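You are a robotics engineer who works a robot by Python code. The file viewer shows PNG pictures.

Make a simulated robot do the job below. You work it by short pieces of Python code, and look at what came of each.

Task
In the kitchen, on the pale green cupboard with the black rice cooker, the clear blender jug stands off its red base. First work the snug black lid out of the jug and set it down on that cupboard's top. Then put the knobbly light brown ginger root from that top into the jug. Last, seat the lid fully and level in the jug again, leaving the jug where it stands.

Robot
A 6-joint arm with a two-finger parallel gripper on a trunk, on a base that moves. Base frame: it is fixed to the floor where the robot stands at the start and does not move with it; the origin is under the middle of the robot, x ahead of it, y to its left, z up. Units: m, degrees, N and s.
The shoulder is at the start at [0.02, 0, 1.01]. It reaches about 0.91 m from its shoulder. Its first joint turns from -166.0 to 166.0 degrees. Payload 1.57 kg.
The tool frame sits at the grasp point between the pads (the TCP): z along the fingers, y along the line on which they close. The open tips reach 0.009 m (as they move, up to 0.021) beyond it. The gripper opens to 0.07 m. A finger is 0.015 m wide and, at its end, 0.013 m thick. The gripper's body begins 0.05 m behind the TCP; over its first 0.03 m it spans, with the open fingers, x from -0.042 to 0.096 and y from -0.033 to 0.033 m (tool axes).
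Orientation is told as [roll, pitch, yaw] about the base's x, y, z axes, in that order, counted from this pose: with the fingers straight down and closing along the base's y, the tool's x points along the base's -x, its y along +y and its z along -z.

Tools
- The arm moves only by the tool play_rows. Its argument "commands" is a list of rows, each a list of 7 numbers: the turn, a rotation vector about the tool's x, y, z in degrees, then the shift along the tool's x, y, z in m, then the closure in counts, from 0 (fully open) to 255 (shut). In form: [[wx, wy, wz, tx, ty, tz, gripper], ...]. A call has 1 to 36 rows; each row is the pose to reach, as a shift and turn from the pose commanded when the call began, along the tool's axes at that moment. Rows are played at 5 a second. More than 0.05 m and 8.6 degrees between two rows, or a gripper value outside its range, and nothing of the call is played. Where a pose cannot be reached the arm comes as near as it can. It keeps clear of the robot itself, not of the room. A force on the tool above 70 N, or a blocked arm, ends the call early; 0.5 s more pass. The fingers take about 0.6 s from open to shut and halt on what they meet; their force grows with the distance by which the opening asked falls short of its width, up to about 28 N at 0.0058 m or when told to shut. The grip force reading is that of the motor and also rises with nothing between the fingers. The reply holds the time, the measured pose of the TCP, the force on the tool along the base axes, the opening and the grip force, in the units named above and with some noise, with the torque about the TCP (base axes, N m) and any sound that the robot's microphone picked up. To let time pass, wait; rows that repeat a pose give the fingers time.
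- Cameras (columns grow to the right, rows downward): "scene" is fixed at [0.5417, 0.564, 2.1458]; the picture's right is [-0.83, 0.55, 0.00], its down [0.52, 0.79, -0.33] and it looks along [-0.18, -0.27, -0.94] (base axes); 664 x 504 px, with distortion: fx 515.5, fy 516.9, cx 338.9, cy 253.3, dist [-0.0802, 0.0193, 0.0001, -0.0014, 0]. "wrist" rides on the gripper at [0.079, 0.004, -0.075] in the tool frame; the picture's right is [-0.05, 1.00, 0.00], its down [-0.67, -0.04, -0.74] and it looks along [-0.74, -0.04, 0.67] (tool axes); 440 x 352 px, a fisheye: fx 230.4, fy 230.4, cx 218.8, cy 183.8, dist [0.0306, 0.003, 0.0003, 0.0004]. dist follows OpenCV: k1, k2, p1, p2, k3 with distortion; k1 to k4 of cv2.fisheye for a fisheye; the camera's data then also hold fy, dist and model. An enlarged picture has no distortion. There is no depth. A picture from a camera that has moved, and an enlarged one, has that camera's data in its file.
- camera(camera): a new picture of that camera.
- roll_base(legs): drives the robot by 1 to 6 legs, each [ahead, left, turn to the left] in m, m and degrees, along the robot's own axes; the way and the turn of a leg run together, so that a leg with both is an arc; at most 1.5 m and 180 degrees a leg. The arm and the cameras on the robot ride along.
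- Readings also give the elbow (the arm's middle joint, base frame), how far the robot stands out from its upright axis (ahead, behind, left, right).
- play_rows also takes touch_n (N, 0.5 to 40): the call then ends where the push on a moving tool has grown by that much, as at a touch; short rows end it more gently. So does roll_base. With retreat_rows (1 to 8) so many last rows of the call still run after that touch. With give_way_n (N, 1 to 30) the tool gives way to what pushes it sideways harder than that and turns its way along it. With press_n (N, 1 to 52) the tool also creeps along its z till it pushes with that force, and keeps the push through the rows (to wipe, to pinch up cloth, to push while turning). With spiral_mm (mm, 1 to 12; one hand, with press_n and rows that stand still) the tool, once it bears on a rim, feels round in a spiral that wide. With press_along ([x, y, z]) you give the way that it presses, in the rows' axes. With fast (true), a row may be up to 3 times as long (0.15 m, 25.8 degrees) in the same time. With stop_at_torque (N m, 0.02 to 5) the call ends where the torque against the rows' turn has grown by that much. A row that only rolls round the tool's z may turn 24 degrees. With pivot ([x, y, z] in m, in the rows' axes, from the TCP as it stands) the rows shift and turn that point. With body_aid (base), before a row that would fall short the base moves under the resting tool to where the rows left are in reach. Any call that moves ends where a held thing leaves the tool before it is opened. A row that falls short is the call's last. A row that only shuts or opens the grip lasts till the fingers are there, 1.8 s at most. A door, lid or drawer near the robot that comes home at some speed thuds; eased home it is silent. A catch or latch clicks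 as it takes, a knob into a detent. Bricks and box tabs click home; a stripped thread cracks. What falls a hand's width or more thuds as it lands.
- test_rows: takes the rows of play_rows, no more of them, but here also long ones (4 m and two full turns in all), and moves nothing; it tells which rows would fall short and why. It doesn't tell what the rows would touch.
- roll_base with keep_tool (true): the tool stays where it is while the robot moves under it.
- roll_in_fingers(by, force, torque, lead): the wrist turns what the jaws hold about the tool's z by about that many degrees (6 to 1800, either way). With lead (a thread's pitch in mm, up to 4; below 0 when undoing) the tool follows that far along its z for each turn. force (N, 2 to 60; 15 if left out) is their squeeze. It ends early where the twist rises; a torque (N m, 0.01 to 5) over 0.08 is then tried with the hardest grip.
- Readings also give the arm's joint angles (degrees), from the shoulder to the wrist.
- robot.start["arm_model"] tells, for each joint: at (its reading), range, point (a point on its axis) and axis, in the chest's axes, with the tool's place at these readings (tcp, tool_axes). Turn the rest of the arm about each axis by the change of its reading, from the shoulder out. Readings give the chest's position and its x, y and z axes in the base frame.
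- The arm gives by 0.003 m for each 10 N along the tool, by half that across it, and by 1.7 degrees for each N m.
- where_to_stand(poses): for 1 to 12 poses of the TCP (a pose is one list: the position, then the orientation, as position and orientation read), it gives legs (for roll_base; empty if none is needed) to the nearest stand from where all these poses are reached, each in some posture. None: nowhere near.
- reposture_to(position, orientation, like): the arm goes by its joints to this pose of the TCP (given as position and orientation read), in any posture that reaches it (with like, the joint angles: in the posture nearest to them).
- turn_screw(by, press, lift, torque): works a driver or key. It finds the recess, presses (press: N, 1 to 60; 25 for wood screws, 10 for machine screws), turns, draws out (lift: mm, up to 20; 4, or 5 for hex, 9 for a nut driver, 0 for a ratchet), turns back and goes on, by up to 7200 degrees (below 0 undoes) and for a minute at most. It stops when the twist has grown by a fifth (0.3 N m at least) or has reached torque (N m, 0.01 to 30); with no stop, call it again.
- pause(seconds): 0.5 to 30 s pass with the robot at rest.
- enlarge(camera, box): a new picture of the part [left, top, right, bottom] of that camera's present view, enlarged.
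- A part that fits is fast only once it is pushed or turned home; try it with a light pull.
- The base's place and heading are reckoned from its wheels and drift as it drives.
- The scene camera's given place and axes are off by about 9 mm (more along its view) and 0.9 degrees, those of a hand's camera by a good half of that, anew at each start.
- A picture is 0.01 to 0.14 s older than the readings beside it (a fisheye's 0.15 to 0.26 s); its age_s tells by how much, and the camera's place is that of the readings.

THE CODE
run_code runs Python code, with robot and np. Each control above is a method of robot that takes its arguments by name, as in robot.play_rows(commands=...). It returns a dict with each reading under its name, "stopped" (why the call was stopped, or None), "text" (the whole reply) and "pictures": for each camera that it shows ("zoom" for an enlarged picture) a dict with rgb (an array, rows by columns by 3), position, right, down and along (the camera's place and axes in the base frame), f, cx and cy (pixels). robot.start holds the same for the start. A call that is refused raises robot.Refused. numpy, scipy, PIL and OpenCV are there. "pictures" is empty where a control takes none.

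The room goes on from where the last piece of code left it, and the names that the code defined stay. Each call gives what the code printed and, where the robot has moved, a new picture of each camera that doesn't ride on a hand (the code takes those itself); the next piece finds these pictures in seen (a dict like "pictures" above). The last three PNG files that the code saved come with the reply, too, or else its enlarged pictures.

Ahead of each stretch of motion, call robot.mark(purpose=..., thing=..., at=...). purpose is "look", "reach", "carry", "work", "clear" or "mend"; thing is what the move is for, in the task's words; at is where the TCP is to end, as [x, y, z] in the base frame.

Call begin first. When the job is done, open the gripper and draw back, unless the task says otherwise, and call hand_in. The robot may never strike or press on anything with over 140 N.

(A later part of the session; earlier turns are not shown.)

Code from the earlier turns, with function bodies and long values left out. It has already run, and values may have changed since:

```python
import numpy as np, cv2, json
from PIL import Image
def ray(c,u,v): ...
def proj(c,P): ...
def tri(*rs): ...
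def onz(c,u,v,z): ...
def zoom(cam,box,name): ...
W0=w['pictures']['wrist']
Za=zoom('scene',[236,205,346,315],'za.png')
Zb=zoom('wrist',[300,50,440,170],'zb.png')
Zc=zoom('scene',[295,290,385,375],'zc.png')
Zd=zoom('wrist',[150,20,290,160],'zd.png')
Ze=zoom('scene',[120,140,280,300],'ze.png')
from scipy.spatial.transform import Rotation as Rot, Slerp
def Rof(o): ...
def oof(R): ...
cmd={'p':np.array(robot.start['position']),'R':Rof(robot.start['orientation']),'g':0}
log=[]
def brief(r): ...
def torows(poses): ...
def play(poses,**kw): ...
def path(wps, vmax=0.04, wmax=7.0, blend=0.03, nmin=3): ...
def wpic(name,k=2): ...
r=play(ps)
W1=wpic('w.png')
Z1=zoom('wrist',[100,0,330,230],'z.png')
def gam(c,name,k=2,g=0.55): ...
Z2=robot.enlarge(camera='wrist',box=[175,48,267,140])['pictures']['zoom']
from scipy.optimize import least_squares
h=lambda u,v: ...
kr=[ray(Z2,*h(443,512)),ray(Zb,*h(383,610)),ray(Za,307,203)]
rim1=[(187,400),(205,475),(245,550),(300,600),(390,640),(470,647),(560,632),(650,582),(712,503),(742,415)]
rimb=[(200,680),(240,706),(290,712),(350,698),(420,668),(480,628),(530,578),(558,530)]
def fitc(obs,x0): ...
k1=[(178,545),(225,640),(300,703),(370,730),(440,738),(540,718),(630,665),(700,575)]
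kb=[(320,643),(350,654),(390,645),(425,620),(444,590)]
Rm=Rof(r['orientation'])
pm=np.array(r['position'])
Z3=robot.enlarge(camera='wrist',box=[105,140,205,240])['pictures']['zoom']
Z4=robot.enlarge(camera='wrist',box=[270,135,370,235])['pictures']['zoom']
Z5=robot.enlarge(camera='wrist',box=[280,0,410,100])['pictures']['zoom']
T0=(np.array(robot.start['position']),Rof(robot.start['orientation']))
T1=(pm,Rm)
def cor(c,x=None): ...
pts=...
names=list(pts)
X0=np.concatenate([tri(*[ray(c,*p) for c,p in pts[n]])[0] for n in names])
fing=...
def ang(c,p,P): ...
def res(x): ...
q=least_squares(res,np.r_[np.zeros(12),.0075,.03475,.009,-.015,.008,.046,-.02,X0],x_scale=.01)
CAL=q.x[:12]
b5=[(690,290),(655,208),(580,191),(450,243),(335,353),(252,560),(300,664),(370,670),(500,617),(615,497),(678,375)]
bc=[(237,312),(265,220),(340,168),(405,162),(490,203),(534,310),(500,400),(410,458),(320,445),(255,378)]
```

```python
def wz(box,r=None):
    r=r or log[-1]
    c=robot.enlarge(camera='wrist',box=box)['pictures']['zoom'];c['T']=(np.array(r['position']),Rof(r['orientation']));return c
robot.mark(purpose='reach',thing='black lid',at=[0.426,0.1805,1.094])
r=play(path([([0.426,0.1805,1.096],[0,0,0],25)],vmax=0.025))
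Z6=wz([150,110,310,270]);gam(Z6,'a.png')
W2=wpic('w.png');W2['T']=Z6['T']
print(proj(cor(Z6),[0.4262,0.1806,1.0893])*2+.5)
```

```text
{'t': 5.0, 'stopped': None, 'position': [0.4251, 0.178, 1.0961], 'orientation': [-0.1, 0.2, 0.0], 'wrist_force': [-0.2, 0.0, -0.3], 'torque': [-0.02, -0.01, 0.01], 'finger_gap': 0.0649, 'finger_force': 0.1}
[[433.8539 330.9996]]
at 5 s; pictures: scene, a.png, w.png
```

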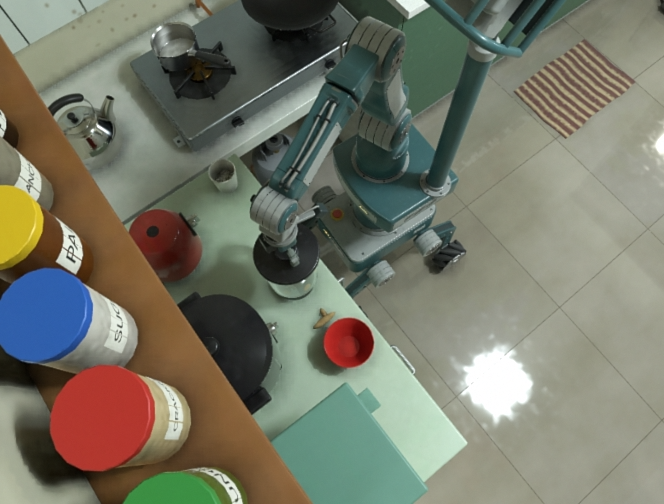

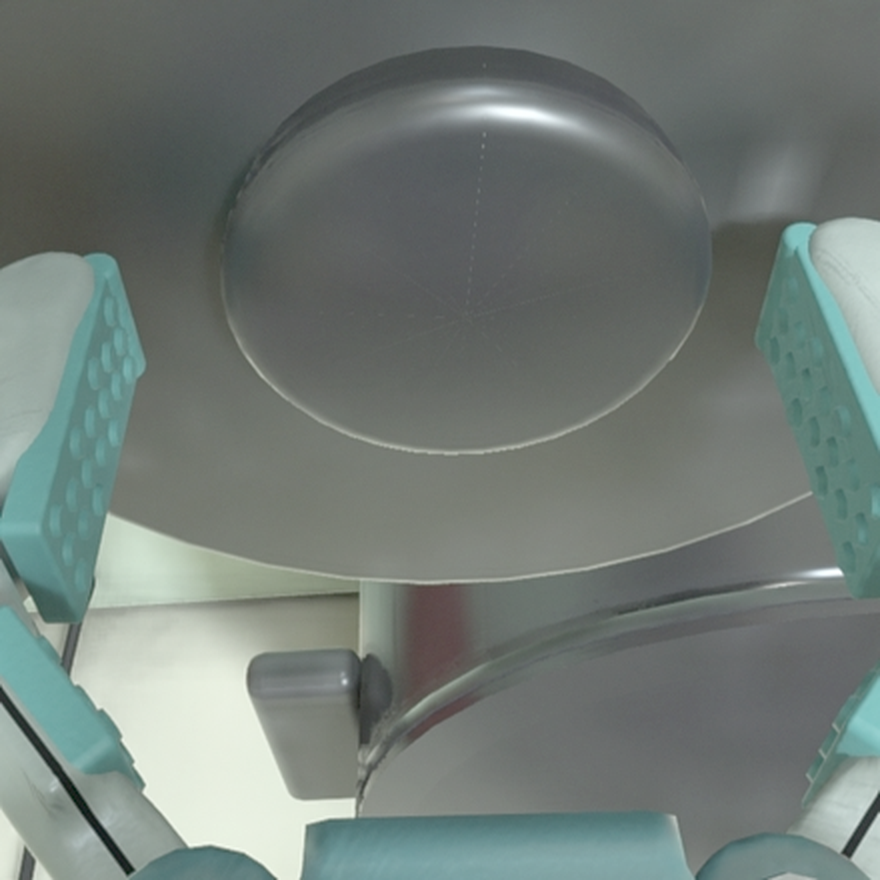

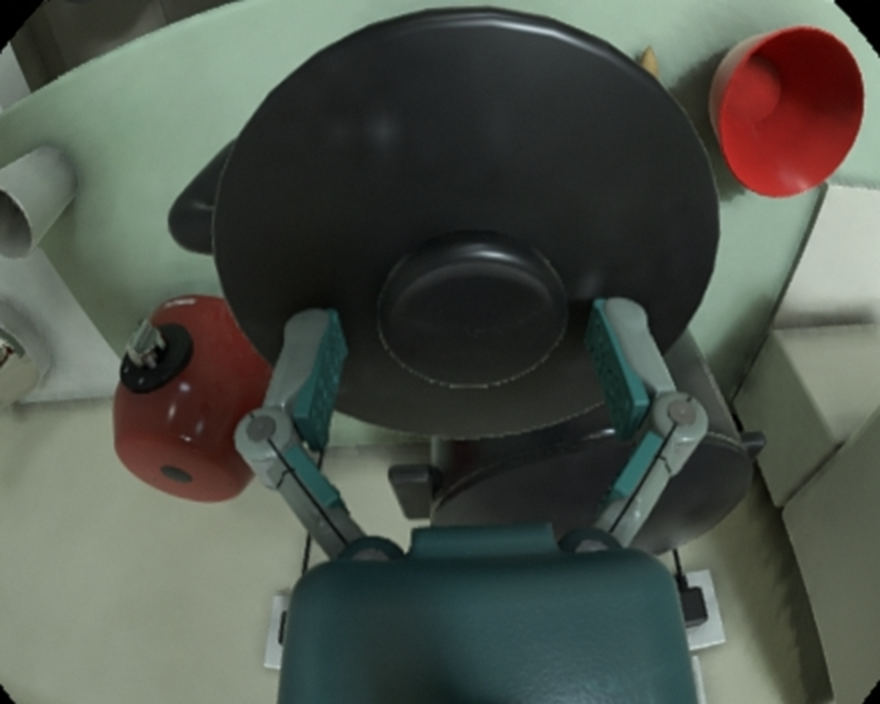

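```python
print(r['text'])
offs=T0[1].T@(W0['position']-T0[0]);print(offs)
def tcp_of(c):
    A=np.stack([c['right'],c['down'],c['along']],1);A0=np.stack([W0['right'],W0['down'],W0['along']],1)
    R=Rot.from_matrix(A@A0.T@T0[1]).as_matrix()
    return c['position']-R@offs,oof(R)
print(tcp_of(Z1),tcp_of(Z6),tcp_of(W2))
c=robot.camera(camera='wrist');print(c.keys(),c['text'])
print('knob',tri(ray(cor(Z2),*h(443,512)),ray(cor(Z6),*h(467,318))))
k6=[(232,330),(280,395),(370,440),(455,453),(560,435),(660,372),(702,305)]
print('knob rim',fitc([(cor(Z2),[h(*p) for p in k1]),(cor(Z6),[h(*p) for p in k6])],[.43,.186,1.09,.024]))
r6=[(115,517),(230,558),(360,578),(450,582),(600,566),(740,526),(805,497)]
r2=[(214,230),(230,305),(265,355),(680,362),(712,280),(718,215)]
print('lid rim',fitc([(cor(Z1),[h(*p) for p in rim1]),(cor(Z6),[h(*p) for p in r6]),(cor(W2),[h(*p) for p in r2])],[.43,.186,1.07,.074]))
print('knob near base',tri(ray(cor(Z2),*h(454,170)),ray(cor(Z6),*h(486,46))))
```

```text
t: 5.0
position: [0.4251, 0.178, 1.0961]
orientation: [-0.1, 0.2, 0.0]
wrist_force: [-0.2, 0.0, -0.3]
torque: [-0.02, -0.01, 0.01]
finger_gap: 0.0649
finger_force: 0.1
joint angles: [-23.8, 8.3, 0.0, 99.5, 0.0, 72.2, 23.9]
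elbow: [0.1031, 0.0331, 1.3646]
joints allow a turn about the tool's z of: [140.0, -190.0]
robot x, y, heading: [-0.0002, 0.0, 0.1]
stands out: [0.477, 0.326, 0.285, 0.285]
chest position: [0.0018, 0.001, 1.0092]
chest axes: [[1.0, 0.0, -0.001], [0.0, 1.0, -0.0013], [0.001, 0.0013, 1.0]]
[ 0.0802  0.0051 -0.0753]
(array([0.4285, 0.1845, 1.1714]), array([-0.2433,  0.1016, -0.0475])) (array([0.427 , 0.1807, 1.097 ]), array([-0.0394,  0.1777,  0.0263])) (array([0.427 , 0.1807, 1.097 ]), array([-0.0394,  0.1777,  0.0263]))
dict_keys(['stopped', 'text', 'taken', 'pictures']) taken
knob (array([0.4274, 0.1823, 1.0869]), [np.float64(0.0017153108835713854), np.float64(0.0017153108835713973)])
knob rim (array([0.429 , 0.1823, 1.0813, 0.0255]), np.float64(0.0022560226902893638))
lid rim (array([0.4306, 0.183 , 1.0663, 0.0756]), np.float64(0.008170631586380747))
knob near base (array([0.4021, 0.1843, 1.0797]), [np.float64(0.0016512707256766635), np.float64(0.0016512707256766761)])
at 5 s; pictures: none, as the robot has not moved
```

```python
c=cor(Z3)
CT={k:T1[1].T@(c[k]-(T1[0] if k=='position' else 0)) for k in('position','right','down','along')};print(CT)
def at(c,p,o=(0,0,0)):
    R=Rof(o);d=dict(c)
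    for k in CT: d[k]=R@CT[k]
    d['position']=d['position']+np.array(p);return d
A1=lambda c:at(c,[.428,.1858,1.1703],[-.2,.1,0]);A2=lambda c:at(c,[.4256,.179,1.0963],[-.07,.18,0])
print('knob',tri(ray(A1(Z2),*h(443,512)),ray(A2(Z6),*h(467,318))))
print('knob rim',fitc([(A1(Z2),[h(*p) for p in k1]),(A2(Z6),[h(*p) for p in k6])],[.43,.186,1.09,.024]))
print('lid rim',fitc([(A1(Z1),[h(*p) for p in rim1]),(A2(Z6),[h(*p) for p in r6]),(A2(W2),[h(*p) for p in r2])],[.43,.186,1.07,.074]))
print('knob near base',tri(ray(A1(Z2),*h(454,170)),ray(A2(Z6),*h(486,46))))
print('lid near low edge',tri(ray(A1(Z1),*h(484,47)),ray(A2(W2),*h(482,7))))
print('lid spot',tri(ray(A1(Z1),*h(368,228)),ray(A2(W2),*h(383,130))))
print('lid spot',tri(ray(A1(Z1),*h(592,430)),ray(A2(Z6),*h(775,185))))
print('handle',tri(ray(A1(Z1),*h(101,362)),ray(A2(W2),*h(168,220))),tri(ray(A1(Z1),*h(101,362)),ray(cor(Za),216,62)))
```

```text
{'position': array([ 0.0795, -0.0028, -0.0734]), 'right': array([-0.0578,  0.9984, -0.0021]), 'down': array([-0.6644, -0.04  , -0.7462]), 'along': array([-0.745 , -0.0417,  0.6658])}
knob (array([0.4289, 0.1808, 1.0845]), [np.float64(0.0002993557065222959), np.float64(0.0002993557065222373)])
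knob rim (array([0.4298, 0.1808, 1.0806, 0.0253]), np.float64(0.0004351717542691487))
lid rim (array([0.4307, 0.1814, 1.0659, 0.076 ]), np.float64(0.007113727038595183))
knob near base (array([0.4042, 0.183 , 1.0745]), [np.float64(0.0003325090722824569), np.float64(0.0003325090722825585)])
lid near low edge (array([0.3551, 0.1878, 1.0385]), [np.float64(0.0011417395812121783), np.float64(0.0011417395812121625)])
lid spot (array([0.379 , 0.1621, 1.0705]), [np.float64(0.00042924575128462075), np.float64(0.0004292457512846102)])
lid spot (array([0.4268, 0.2153, 1.068 ]), [np.float64(0.00014327610607492398), np.float64(0.0001432761060749624)])
handle (array([0.4173, 0.0649, 1.0214]), [np.float64(0.0006354115676061496), np.float64(0.0006354115676061398)]) (array([0.4161, 0.0658, 1.024 ]), [np.float64(0.00011947827262987504), np.float64(0.00011947827262985849)])
at 5 s; pictures: none, as the robot has not moved
```

```python
Z7=wz([270,0,440,120]);gam(Z7,'a.png',2,.8)
Z8=wz([40,130,170,260]);gam(Z8,'b.png',2,.8)
Z9=wz([95,0,375,230]);gam(Z9,'c.png',2,.6)
```

```text
at 5 s; pictures: a.png, b.png, c.png
```

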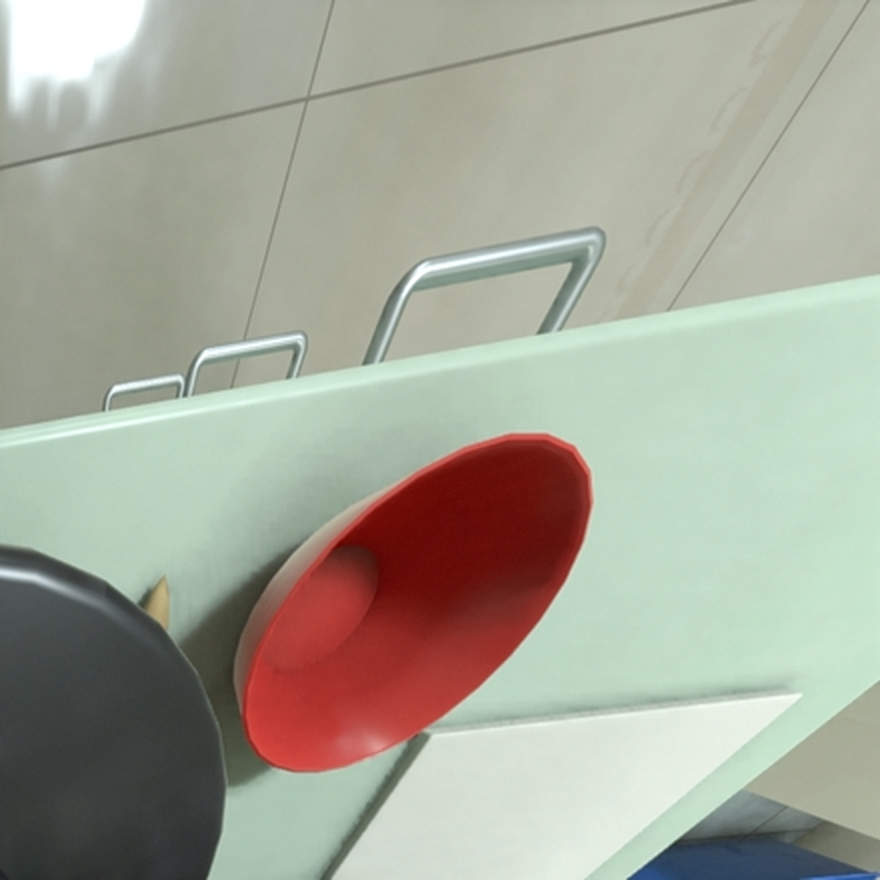

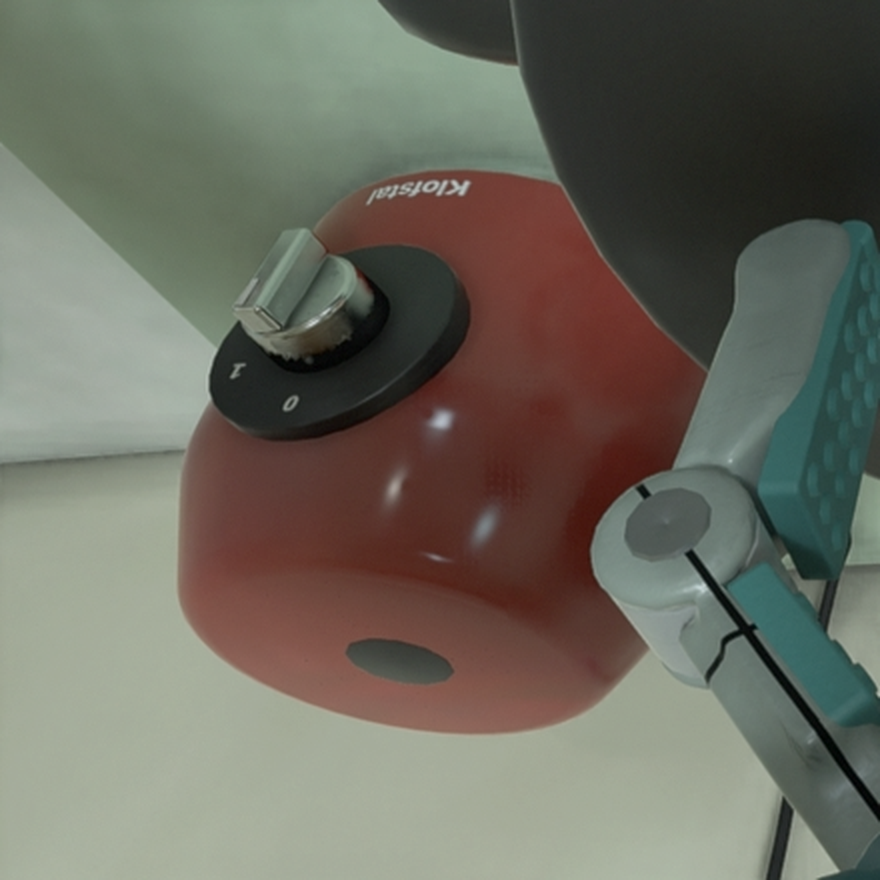

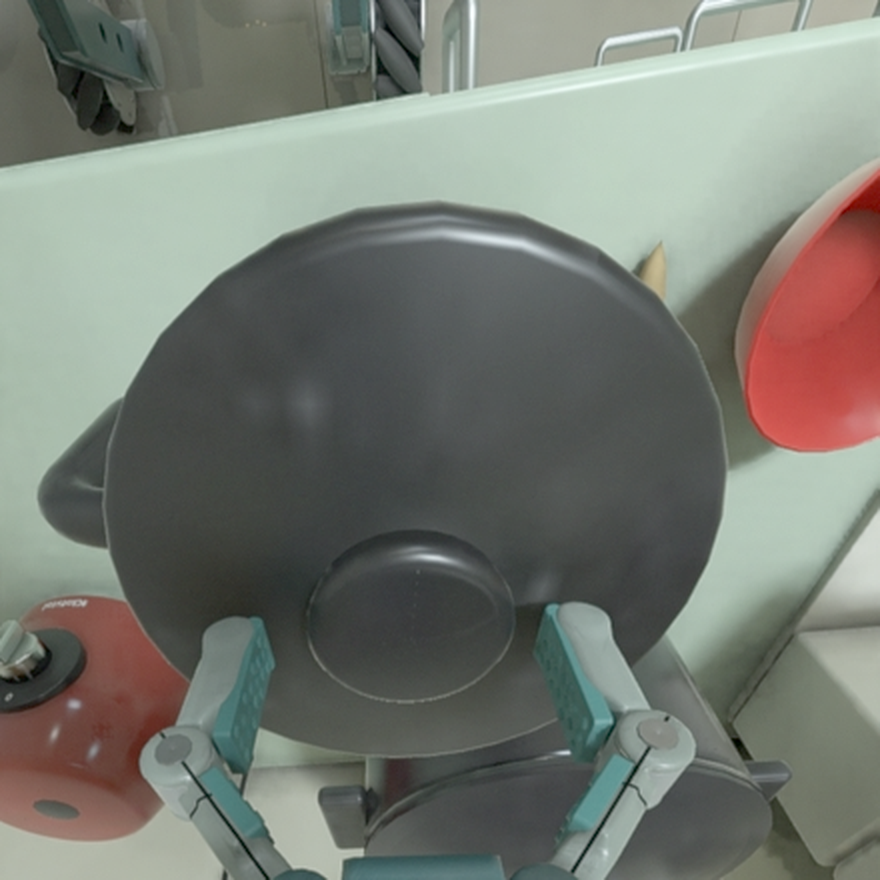

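```python
r9=[(104,500),(112,570),(140,625),(185,677),(290,737),(400,756),(500,742),(550,723),(665,637),(705,570),(727,470)]
r9n=[(124,397),(158,340),(215,277),(280,235),(357,209),(440,201),(522,215),(598,247),(690,340),(718,400)]
r1n=[(193,272),(243,163),(290,116),(345,78),(410,54),(478,47),(546,57),(608,86),(665,130),(745,290)]
for a,b in((rim1,r9),(rim1+r1n,r9+r9n)):
    print('lid rim',fitc([(A1(Z1),[h(*p) for p in a]),(A2(Z9),[h(*p) for p in b])],[.43,.186,1.07,.074]))
for a,b in zip([(345,78),(410,54),(478,47),(546,57),(608,86)],[(280,235),(357,209),(440,201),(522,215),(598,247)]):
    print(onz(A1(Z1),*h(*a),1.06),onz(A2(Z9),*h(*b),1.06))
print('ginger tip',tri(ray(A1(Z5),*h(143,390)),ray(A2(Z7),*h(165,575))))
print('sheet',tri(ray(A1(Z5),*h(540,624)),ray(A2(Z7),*h(429,736))))
print('basetop',tri(ray(A1(Z1),*h(84,782)),ray(A2(Z8),*h(400,661))))
print('base knob',tri(ray(A2(Z8),*h(295,230)),ray(cor(Zd),269,371)),tri(ray(A2(Z8),*h(236,305)),ray(cor(Zd),270,392)))
```

```text
lid rim (array([0.4316, 0.1809, 1.064 , 0.077 ]), np.float64(0.0022647687224820884))
lid rim (array([0.4311, 0.1809, 1.064 , 0.0772]), np.float64(0.0022081516854286637))
[0.3563 0.1597 1.06  ] [0.3567 0.1605 1.06  ]
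[0.3538 0.1732 1.06  ] [0.3544 0.1736 1.06  ]
[0.3536 0.1868 1.06  ] [0.3542 0.1869 1.06  ]
[0.3557 0.2002 1.06  ] [0.3566 0.2003 1.06  ]
[0.3606 0.2131 1.06  ] [0.3613 0.2138 1.06  ]
ginger tip (array([0.3887, 0.3132, 0.8561]), [np.float64(0.00016412922470697834), np.float64(0.00016412922470693126)])
sheet (array([0.4739, 0.5042, 0.8621]), [np.float64(0.0008642161063881752), np.float64(0.0008642161063882538)])
basetop (array([ 0.6671, -0.0771,  0.9972]), [np.float64(0.0007270130088872585), np.float64(0.0007270130088873667)])
base knob (array([ 0.5468, -0.0724,  0.9256]), [np.float64(0.0005618035459447571), np.float64(0.0005618035459447878)]) (array([ 0.5472, -0.0735,  0.9561]), [np.float64(0.0010279764872620004), np.float64(0.0010279764872620591)])
at 5 s; pictures: none, as the robot has not moved
```

```python
poses=[([0.3030,-0.1035,1.303],[-.1,.1,0]),([.428,.1858,1.1703],[-.2,.1,0]),([.4256,.1795,1.0963],[-.07,.18,0])]
for i,cs in enumerate([(W0,Zb,Zd),(W1,Z1,Z2,Z3,Z4,Z5),(W2,Z6,Z7,Z8,Z9)]):
    for c in cs: c['i']=i
A0=T0[1].T@np.stack([W0['right'],W0['down'],W0['along']],1)
def cam(c,x):
    if 'i' not in c: return cor(c,x)
    i=c['i'];e=x[19+6*i:25+6*i]
    p=np.array(poses[i][0])+e[:3];R=Rof(np.array(poses[i][1])+np.degrees(e[3:]))
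    d=dict(c);d['position']=p+R@(np.array([.079,.004,-.075])+A0@x[:3])
    d['right'],d['down'],d['along']=(R@A0@Rot.from_rotvec(x[3:6]).as_matrix()).T;d['T']=(p,R)
    return d
pts={'knob':[(Z2,h(443,512)),(Zb,h(383,610)),(Za,(307,203)),(Z6,h(467,318))],
 'gtip':[(Z5,h(143,390)),(Zb,h(420,348)),(Zc,(304,130)),(Z7,h(165,575))],
 'basetop':[(Ze,(184.5,289)),(W0,h(488,376)),(Z1,h(84,782)),(Z8,h(400,661))],
 'zero':[(Zd,(274,423)),(Z1,h(34,645)),(Z8,h(291,403))],
 'sheet':[(Z5,h(540,624)),(Z7,h(429,736))],
 'bowlbot':[(Z5,h(365,443)),(Zc,(383,334))],
 'cup':[(Ze,(402,99.5)),(Zd,(162,257.5))]}
H=lambda a:[h(*p) for p in a]
circ={'lid':([(Z1,H(rim1+r1n)),(Z9,H(r9+r9n)),(Za,[(159,225),(170,165),(215,110),(270,80),(325,74),(390,92),(440,135),(465,215),(310,365)])],[.43,.18,1.065,.077]),
 'knobr':([(Z2,H(k1)),(Z6,H(k6)),(Zb,H(kb))],[.43,.18,1.08,.025]),
 'bowl':([(Z5,H(b5)),(Zc,bc),(Z7,H([(592,495),(577,447),(515,433),(430,467),(330,552),(242,710),(280,767),(345,768),(450,712),(540,610)]))],[.41,.4,.91,.06])}
names=list(pts);N0=37;N1=N0+3*len(names)
def res(x):
    out=[x[:3]/.004,x[3:6]/np.radians(.4),x[6:9]/.008,x[9:12]/np.radians(.7)]
    for i in range(3): out+= [x[19+6*i:22+6*i]/.0007,x[22+6*i:25+6*i]/np.radians(.12)]
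    fx,fy_,fz,hz,cx_,cy_,cz_=x[12:19]
    out.append([(fx-.0075)/.0007,(fy_-.03475)/.0004,(fz-.009)/.0007])
    for c,sy,pp in fing:
        d=cam(c,x)
        Ps=[[fx,sy*fy_,fz],[-fx,sy*fy_,fz],[fx,sy*fy_,hz],[-fx,sy*fy_,hz],[cx_,sy*cy_,cz_]]
        for p,P in zip(pp,Ps): out.append(ang(d,h(*p),d['T'][0]+d['T'][1]@np.array(P))/.004)
    for i,n in enumerate(names):
        for c,p in pts[n]: out.append(ang(cam(c,x),p,x[N0+3*i:N0+3+3*i])/(.002 if 'i' in c else .0007))
    for i,(n,(obs,_)) in enumerate(circ.items()):
        y=x[N1+4*i:N1+4*i+4]
        for c,pp in obs:
            d=cam(c,x);out.append([(np.linalg.norm(onz(d,u,v,y[2])[:2]-y[:2])-y[3])/.001 for u,v in pp])
    return np.concatenate(out)
x0=np.r_[q.x[:19],np.zeros(18),np.concatenate([tri(*[ray(cor(c),*p) for c,p in pts[n]])[0] for n in names]),np.concatenate([v[1] for v in circ.values()])]
q2=least_squares(res,x0,x_scale=.01,loss='soft_l1',max_nfev=25);X=q2.x
print(q2.cost,X[:3],np.degrees(X[3:6]),X[6:9],np.degrees(X[9:12]),X[12:19]);print(X[19:37].reshape(3,6))
for i,n in enumerate(names): print(n,X[N0+3*i:N0+3+3*i])
for i,n in enumerate(circ): print(n,X[N1+4*i:N1+4+4*i])
print('knob base',tri(ray(cam(Z2,X),*h(454,170)),ray(cam(Z6,X),*h(486,46))))
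```

```text
32.020656293020245 [-0.0068 -0.0011  0.0011] [ 0.1225 -0.1023  0.1585] [-0.0024  0.0018  0.0041] [0.2556 0.1289 0.7713] [ 0.0073  0.0348  0.0089 -0.0228  0.0101  0.0434 -0.0276]
[[ 0.0001 -0.0002  0.     -0.0013  0.0001  0.0001]
 [ 0.0003  0.0007 -0.0013  0.0009 -0.0008 -0.0005]
 [-0.0004 -0.0003  0.0014  0.0004  0.0004  0.0002]]
knob [0.4272 0.1812 1.0869]
gtip [0.3876 0.3125 0.859 ]
basetop [ 0.6585 -0.0693  1.002 ]
zero [ 0.5766 -0.0726  0.9653]
sheet [0.4703 0.4983 0.8684]
bowlbot [0.4084 0.4031 0.8536]
cup [ 0.4325 -0.1624  0.9258]
lid [0.4276 0.1813 1.0691 0.0742]
knobr [0.4271 0.1812 1.0846 0.0245]
bowl [0.4085 0.4019 0.913  0.0601]
knob base (array([0.4032, 0.1834, 1.0766]), [np.float64(3.403247603149263e-05), np.float64(3.403247603146314e-05)])
at 5 s; pictures: none, as the robot has not moved
```

```python
I=Rof([0,0,0])
PG=np.array([0.4282,0.1822,1.0895])
robot.mark(purpose='reach',thing='black lid',at=PG.tolist())
r=play([((cmd['p']+PG)/2,I,45),(PG,I,65),(PG,I,100),(PG,I,160),(PG,I,255),(PG,I,255),(PG,I,255)])
print(r['text'])
Z10=wz([150,110,310,270]);gam(Z10,'a.png')
Z11=wz([95,0,375,230]);gam(Z11,'b.png')
Sj0=zoom('scene',[236,205,346,315],'c.png')
```

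```text
{'t': 6.8, 'stopped': None, 'position': [0.427, 0.1814, 1.0926], 'orientation': [0.0, 0.1, 0.0], 'wrist_force': [-1.2, 0.5, 7.2], 'torque': [0.06, 0.03, 0.02], 'finger_gap': 0.0521, 'finger_force': 24.8}
t: 6.8
position: [0.427, 0.1814, 1.0926]
orientation: [0.0, 0.1, 0.0]
wrist_force: [-1.2, 0.5, 7.2]
mean force: [-1.24, -0.36, 7.18]
torque: [0.06, 0.03, 0.02]
finger_gap: 0.0521
finger_force: 24.8
joint angles: [-23.9, 8.9, 0.0, 99.4, 0.0, 71.8, 23.8]
elbow: [0.1066, 0.0379, 1.3628]
joints allow a turn about the tool's z of: [140.0, -190.0]
robot x, y, heading: [-0.0002, 0.0, 0.1]
stands out: [0.479, 0.326, 0.285, 0.285]
chest position: [0.0014, 0.0008, 1.0092]
chest axes: [[1.0, 0.0, -0.0006], [0.0, 1.0, -0.001], [0.0006, 0.001, 1.0]]
at 7 s; pictures: scene, a.png, b.png, c.png
```

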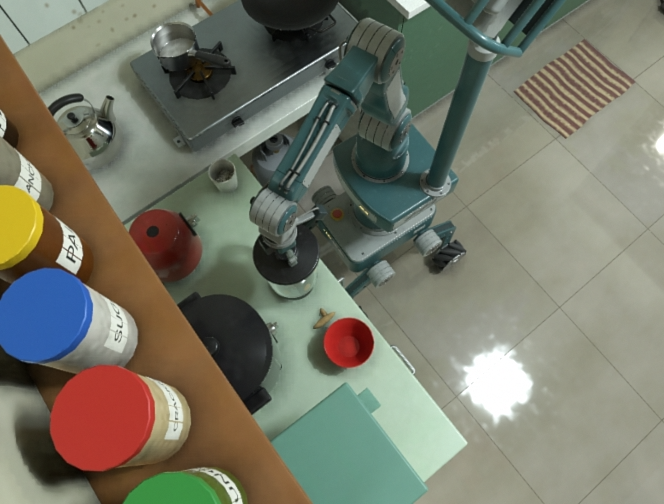

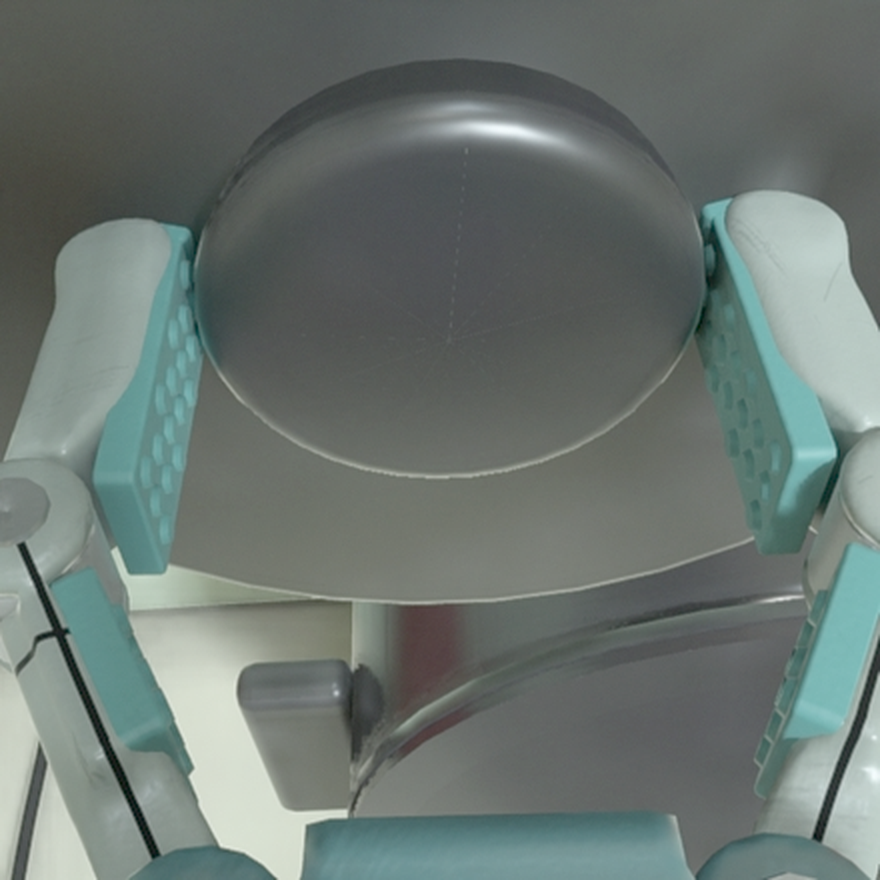

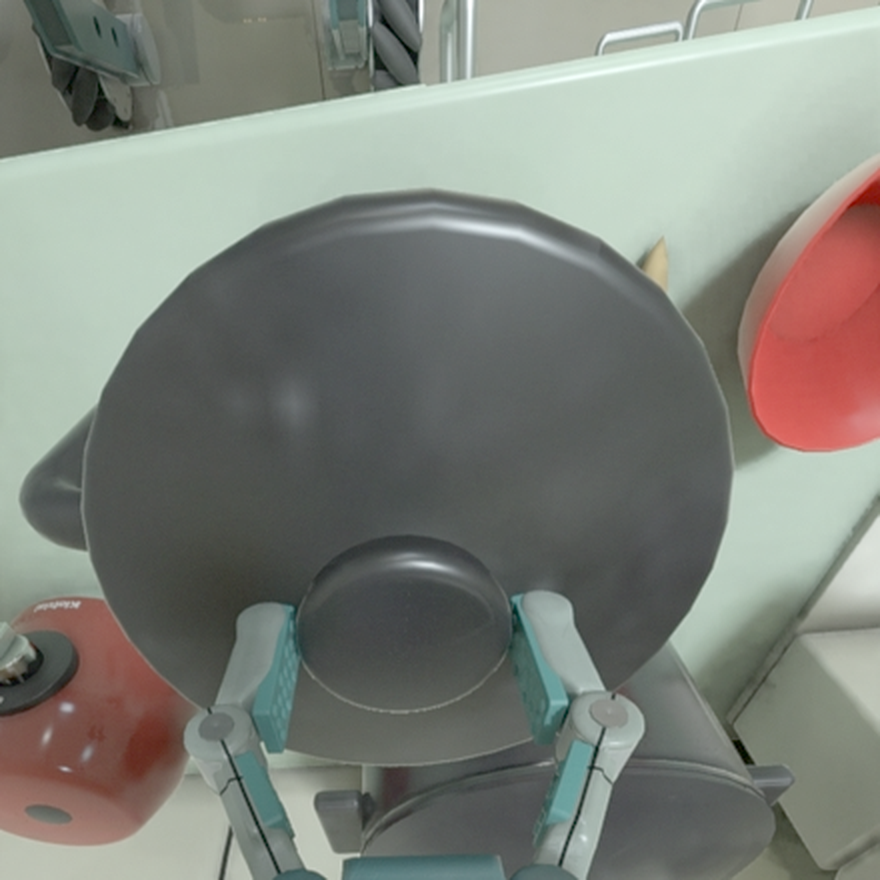

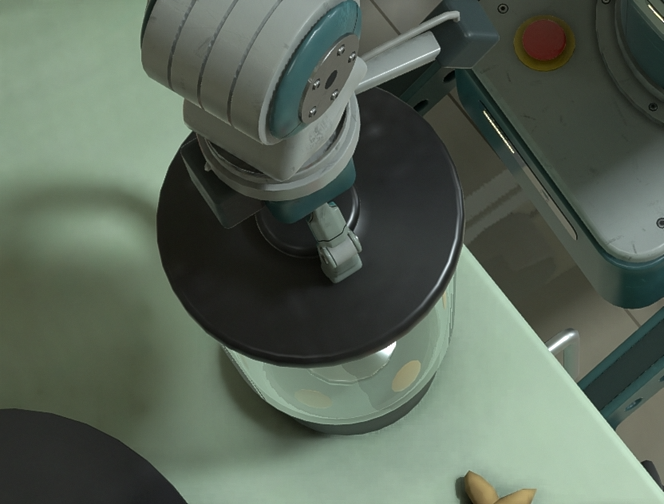

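```python
robot.mark(purpose='work',thing='black lid',at=[0.428,0.182,1.125])
up=lambda z:np.array([PG[0],PG[1],z])
r=play([(up(z),I,255) for z in (1.091,1.0925,1.0937,1.095,1.096,1.097,1.097,1.097)])
print(r['text'])
Z12=wz([150,110,310,270]);gam(Z12,'a.png')
Z13=wz([95,0,375,230]);gam(Z13,'b.png')
Sj1=zoom('scene',[236,205,346,315],'c.png')
```

```text
{'t': 8.5, 'stopped': None, 'position': [0.428, 0.1816, 1.0976], 'orientation': [-0.3, 0.1, 0.1], 'wrist_force': [-0.1, -0.1, -2.1], 'torque': [0.0, -0.07, 0.01], 'finger_gap': 0.0521, 'finger_force': 25.0}
t: 8.5
position: [0.428, 0.1816, 1.0976]
orientation: [-0.3, 0.1, 0.1]
wrist_force: [-0.1, -0.1, -2.1]
mean force: [0.09, -0.3, -0.82]
torque: [0.0, -0.07, 0.01]
finger_gap: 0.0521
finger_force: 25.0
joint angles: [-24.0, 8.7, 0.0, 98.8, -0.1, 72.6, 24.0]
elbow: [0.1066, 0.0379, 1.3628]
joints allow a turn about the tool's z of: [140.0, -190.0]
robot x, y, heading: [-0.0002, 0.0, 0.1]
stands out: [0.479, 0.326, 0.285, 0.285]
chest position: [0.0018, 0.001, 1.0092]
chest axes: [[1.0, 0.0, -0.001], [0.0, 1.0, -0.0013], [0.001, 0.0013, 1.0]]
at 9 s; pictures: scene, a.png, b.png, c.png
```

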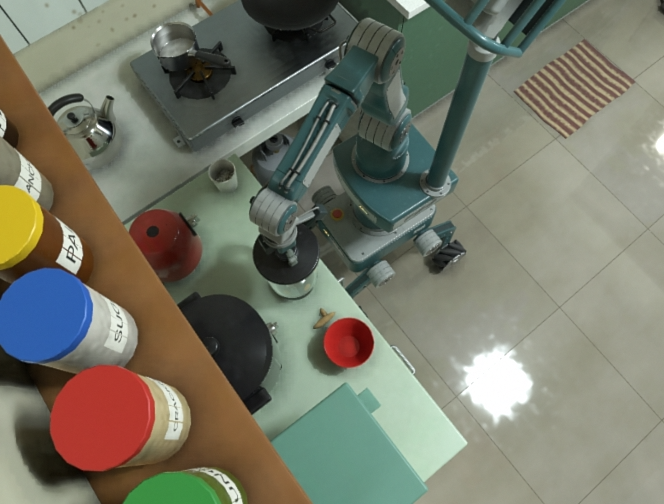

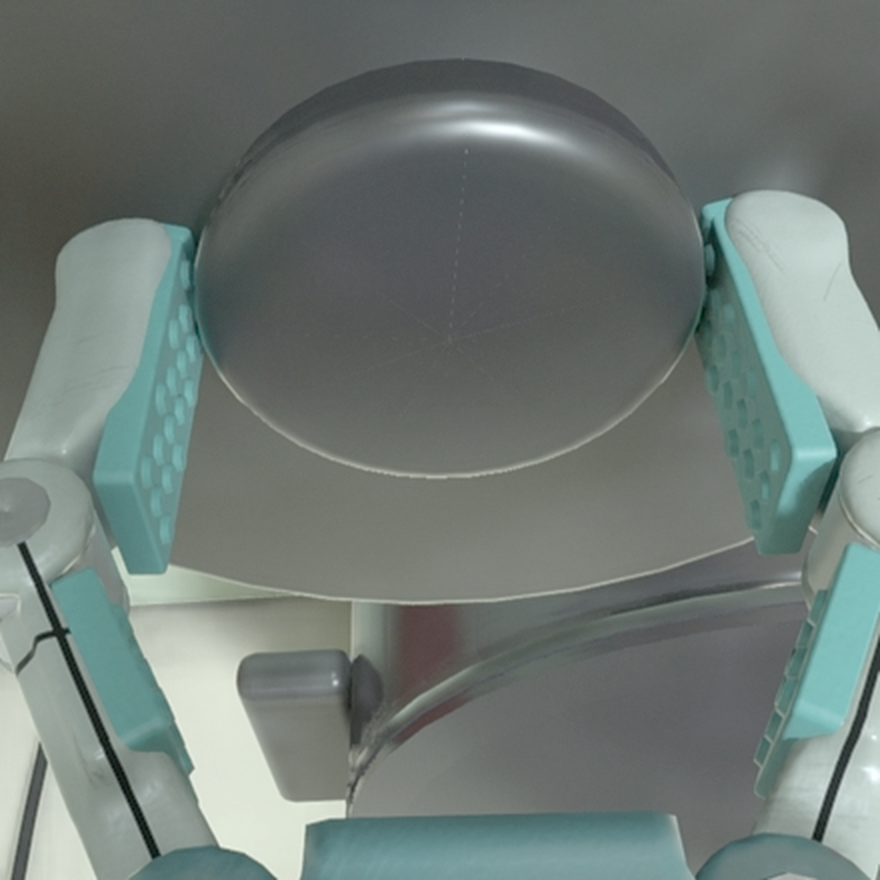

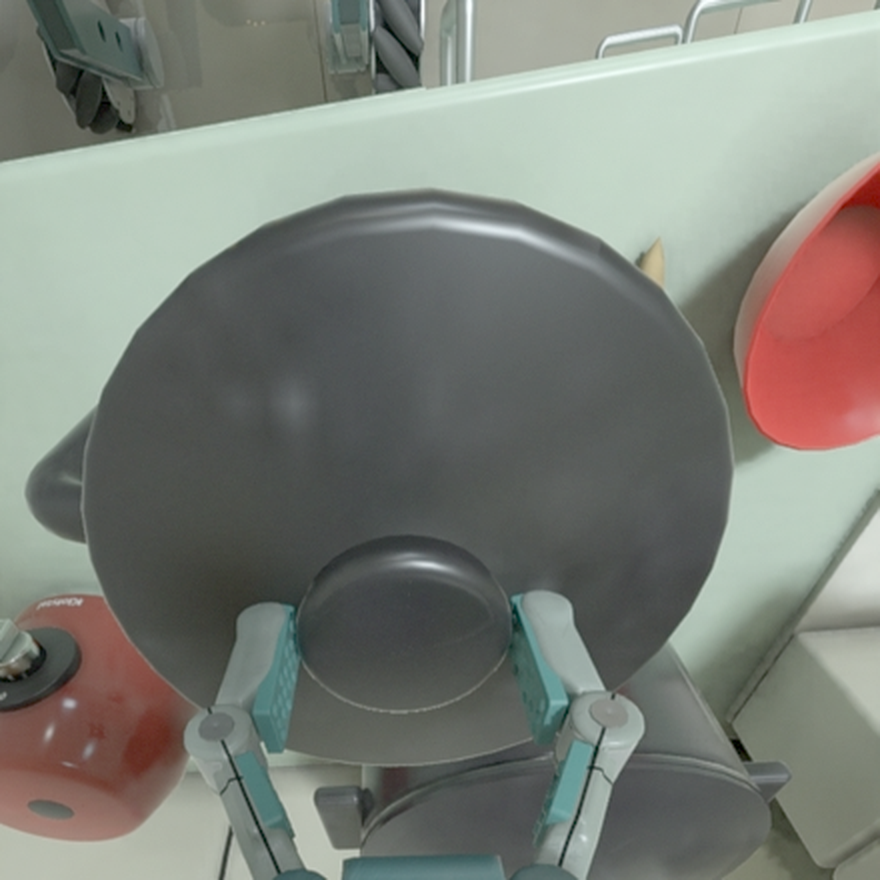

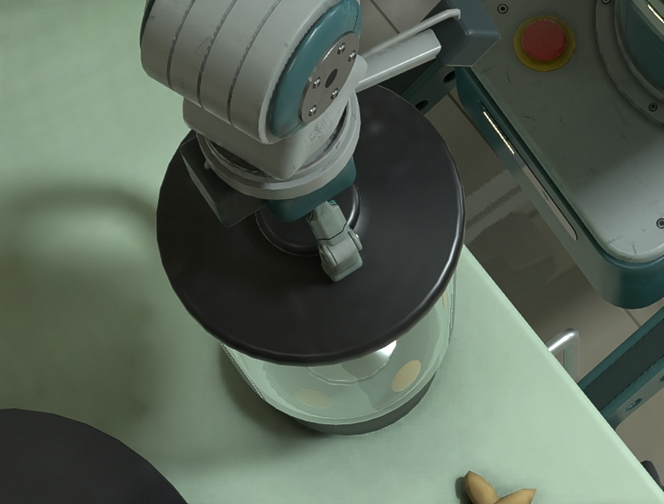

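```python
robot.mark(purpose='work',thing='black lid',at=[0.428,0.182,1.125])
r=play([(up(z),I,255) for z in np.linspace(1.101,1.125,6)],touch_n=5)
print(r['text'])
Z14=wz([95,0,375,230]);gam(Z14,'b.png')
Sj2=zoom('scene',[236,205,346,315],'c.png')
```

```text
{'t': 10.1, 'stopped': None, 'position': [0.4272, 0.182, 1.1265], 'orientation': [-0.3, 0.0, 0.1], 'wrist_force': [-0.1, -0.4, -1.4], 'torque': [0.03, 0.01, 0.01], 'finger_gap': 0.0521, 'finger_force': 24.1}
t: 10.1
position: [0.4272, 0.182, 1.1265]
orientation: [-0.3, 0.0, 0.1]
wrist_force: [-0.1, -0.4, -1.4]
torque: [0.03, 0.01, 0.01]
finger_gap: 0.0521
finger_force: 24.1
joint angles: [-24.0, 8.0, 0.0, 95.2, -0.1, 76.9, 24.0]
elbow: [0.0991, 0.0364, 1.3623]
joints allow a turn about the tool's z of: [140.0, -190.0]
robot x, y, heading: [-0.0002, 0.0, 0.1]
stands out: [0.479, 0.326, 0.285, 0.285]
chest position: [0.0018, 0.001, 1.0092]
chest axes: [[1.0, 0.0, -0.001], [0.0, 1.0, -0.0013], [0.001, 0.0013, 1.0]]
at 10 s; pictures: scene, b.png, c.png
```

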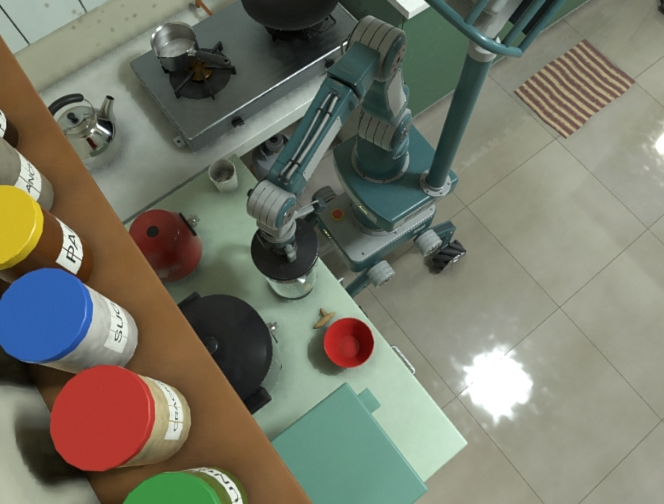

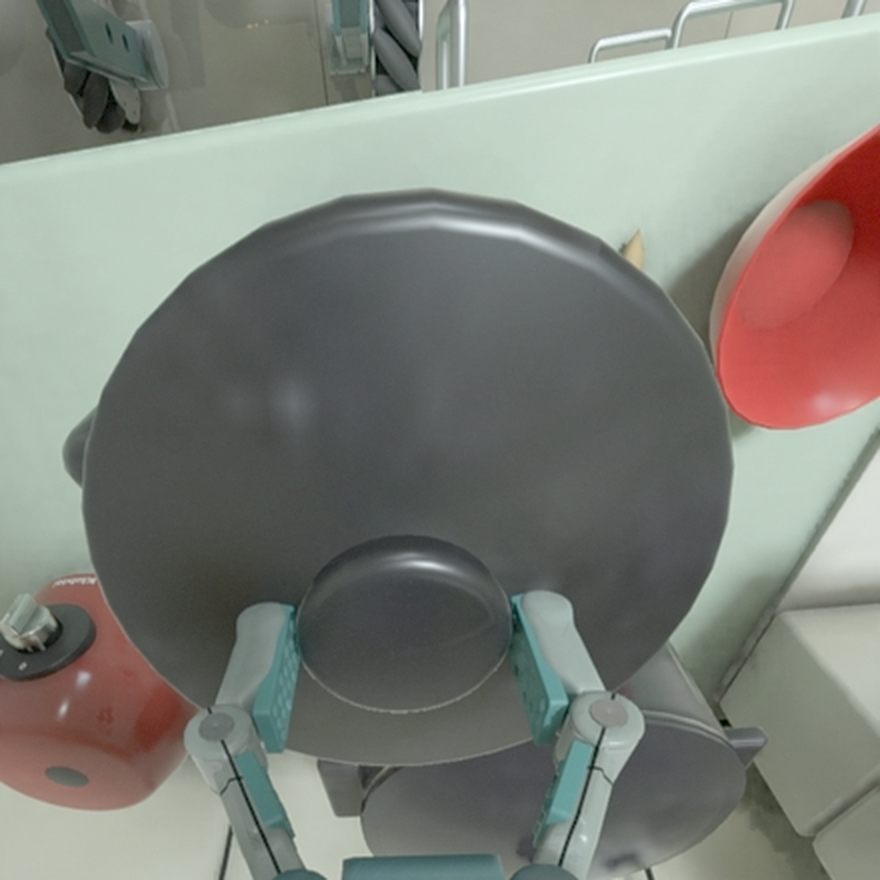

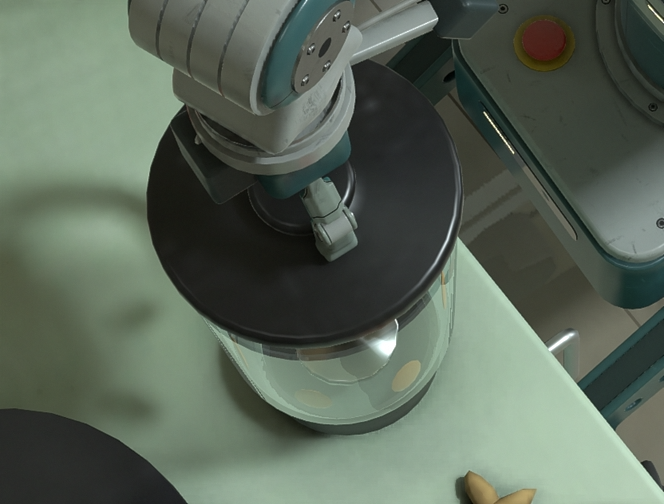

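```python
PL=np.array([0.456,-0.027])
robot.mark(purpose='carry',thing='black lid',at=[PL[0],PL[1],0.895])
ps=path([(up(1.16),[0,0,0],255),([*PL,1.15],[0,0,0],255),([*PL,0.925],[0,0,0],255)],vmax=0.035,blend=0.03)
print(len(ps),robot.test_rows(commands=torows(ps))['text'])
r=play(ps)
W3=wpic('w.png')
Sj3=zoom('scene',[180,150,360,320],'c.png')
```

```text
17 every row is in reach
{'t': 14.1, 'stopped': None, 'position': [0.4563, -0.0275, 0.9266], 'orientation': [-0.2, 0.0, 0.1], 'wrist_force': [0.1, 0.1, -0.5], 'torque': [-0.01, 0.01, 0.0], 'finger_gap': 0.0521, 'finger_force': 24.8}
at 14 s; pictures: scene, w.png, c.png
```

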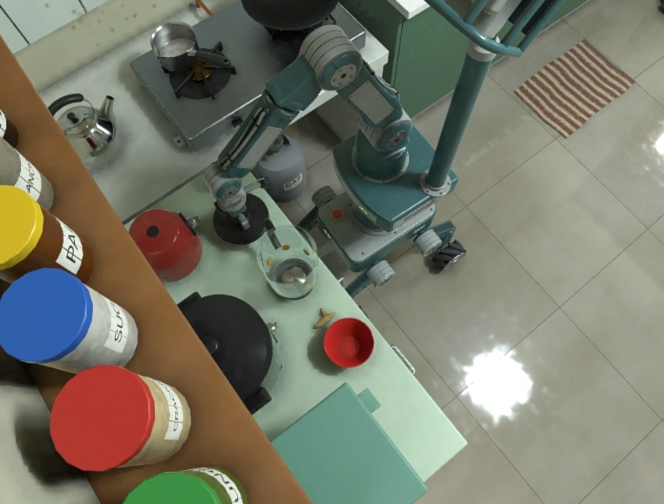

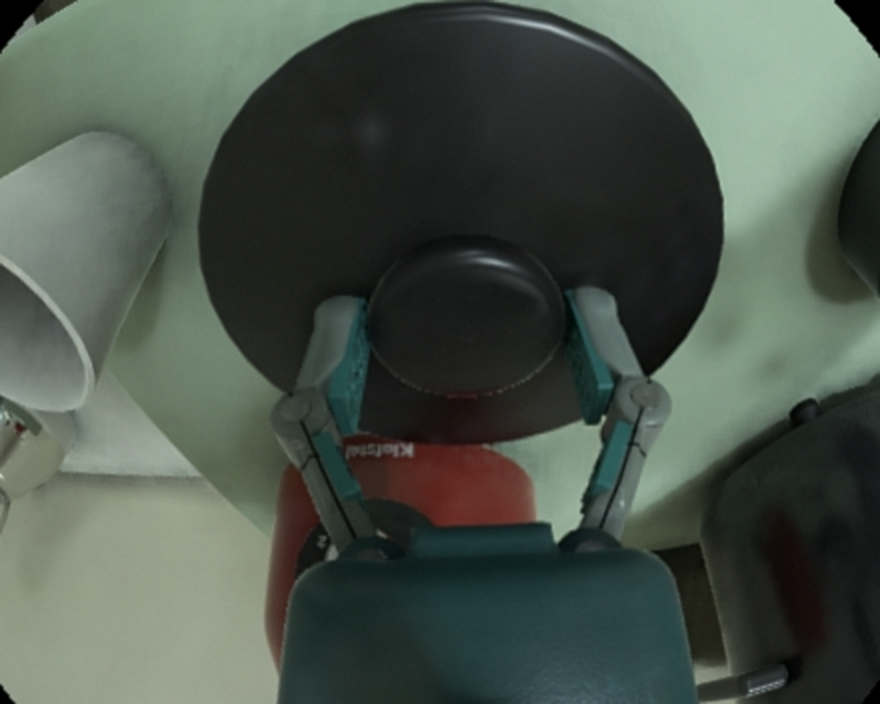

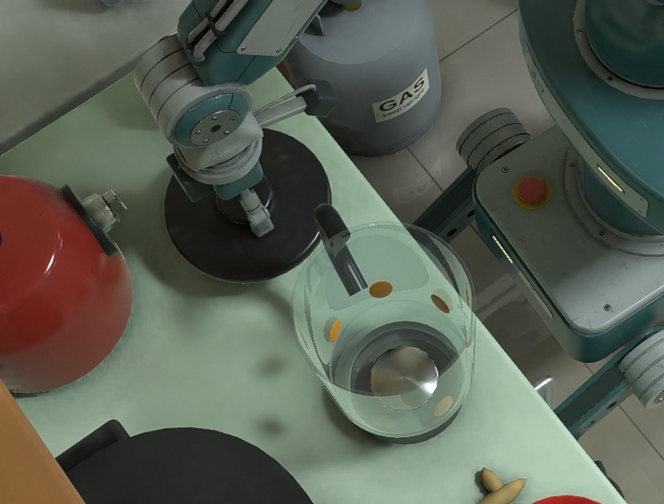

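```python
r=play([(np.array([*PL,z]),I,255) for z in np.arange(0.921,0.868,-0.004)],touch_n=3)
print(r['text'])
Z15=wz([150,110,310,270]);gam(Z15,'a.png')
Sj4=zoom('scene',[180,150,360,320],'c.png')
```

```text
{'t': 16.2, 'stopped': "stopped in row 8: the force on the tool changed by as much as was asked; the commanded pose now lies on the row's line, as far along as the tool got", 'position': [0.4565, -0.0279, 0.9023], 'orientation': [-0.2, 0.1, 0.1], 'wrist_force': [0.3, -0.4, -1.1], 'torque': [0.03, -0.01, 0.0], 'finger_gap': 0.0521, 'finger_force': 24.5}
t: 16.2
position: [0.4565, -0.0279, 0.9023]
orientation: [-0.2, 0.1, 0.1]
wrist_force: [0.3, -0.4, -1.1]
torque: [0.03, -0.01, 0.0]
finger_gap: 0.0521
finger_force: 24.5
joint angles: [3.7, 21.4, 0.0, 116.4, -0.1, 42.3, -3.6]
elbow: [0.1868, -0.0099, 1.3327]
joints allow a turn about the tool's z of: [170.0, -170.0]
robot x, y, heading: [-0.0002, 0.0, 0.1]
stands out: [0.506, 0.325, 0.285, 0.285]
chest position: [0.0015, 0.0004, 1.0085]
chest axes: [[1.0, 0.0, -0.0012], [0.0, 1.0, -0.0006], [0.0012, 0.0006, 1.0]]
stopped in row 8: the force on the tool changed by as much as was asked; the commanded pose now lies on the row's line, as far along as the tool got
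at 16 s; pictures: scene, a.png, c.png
```

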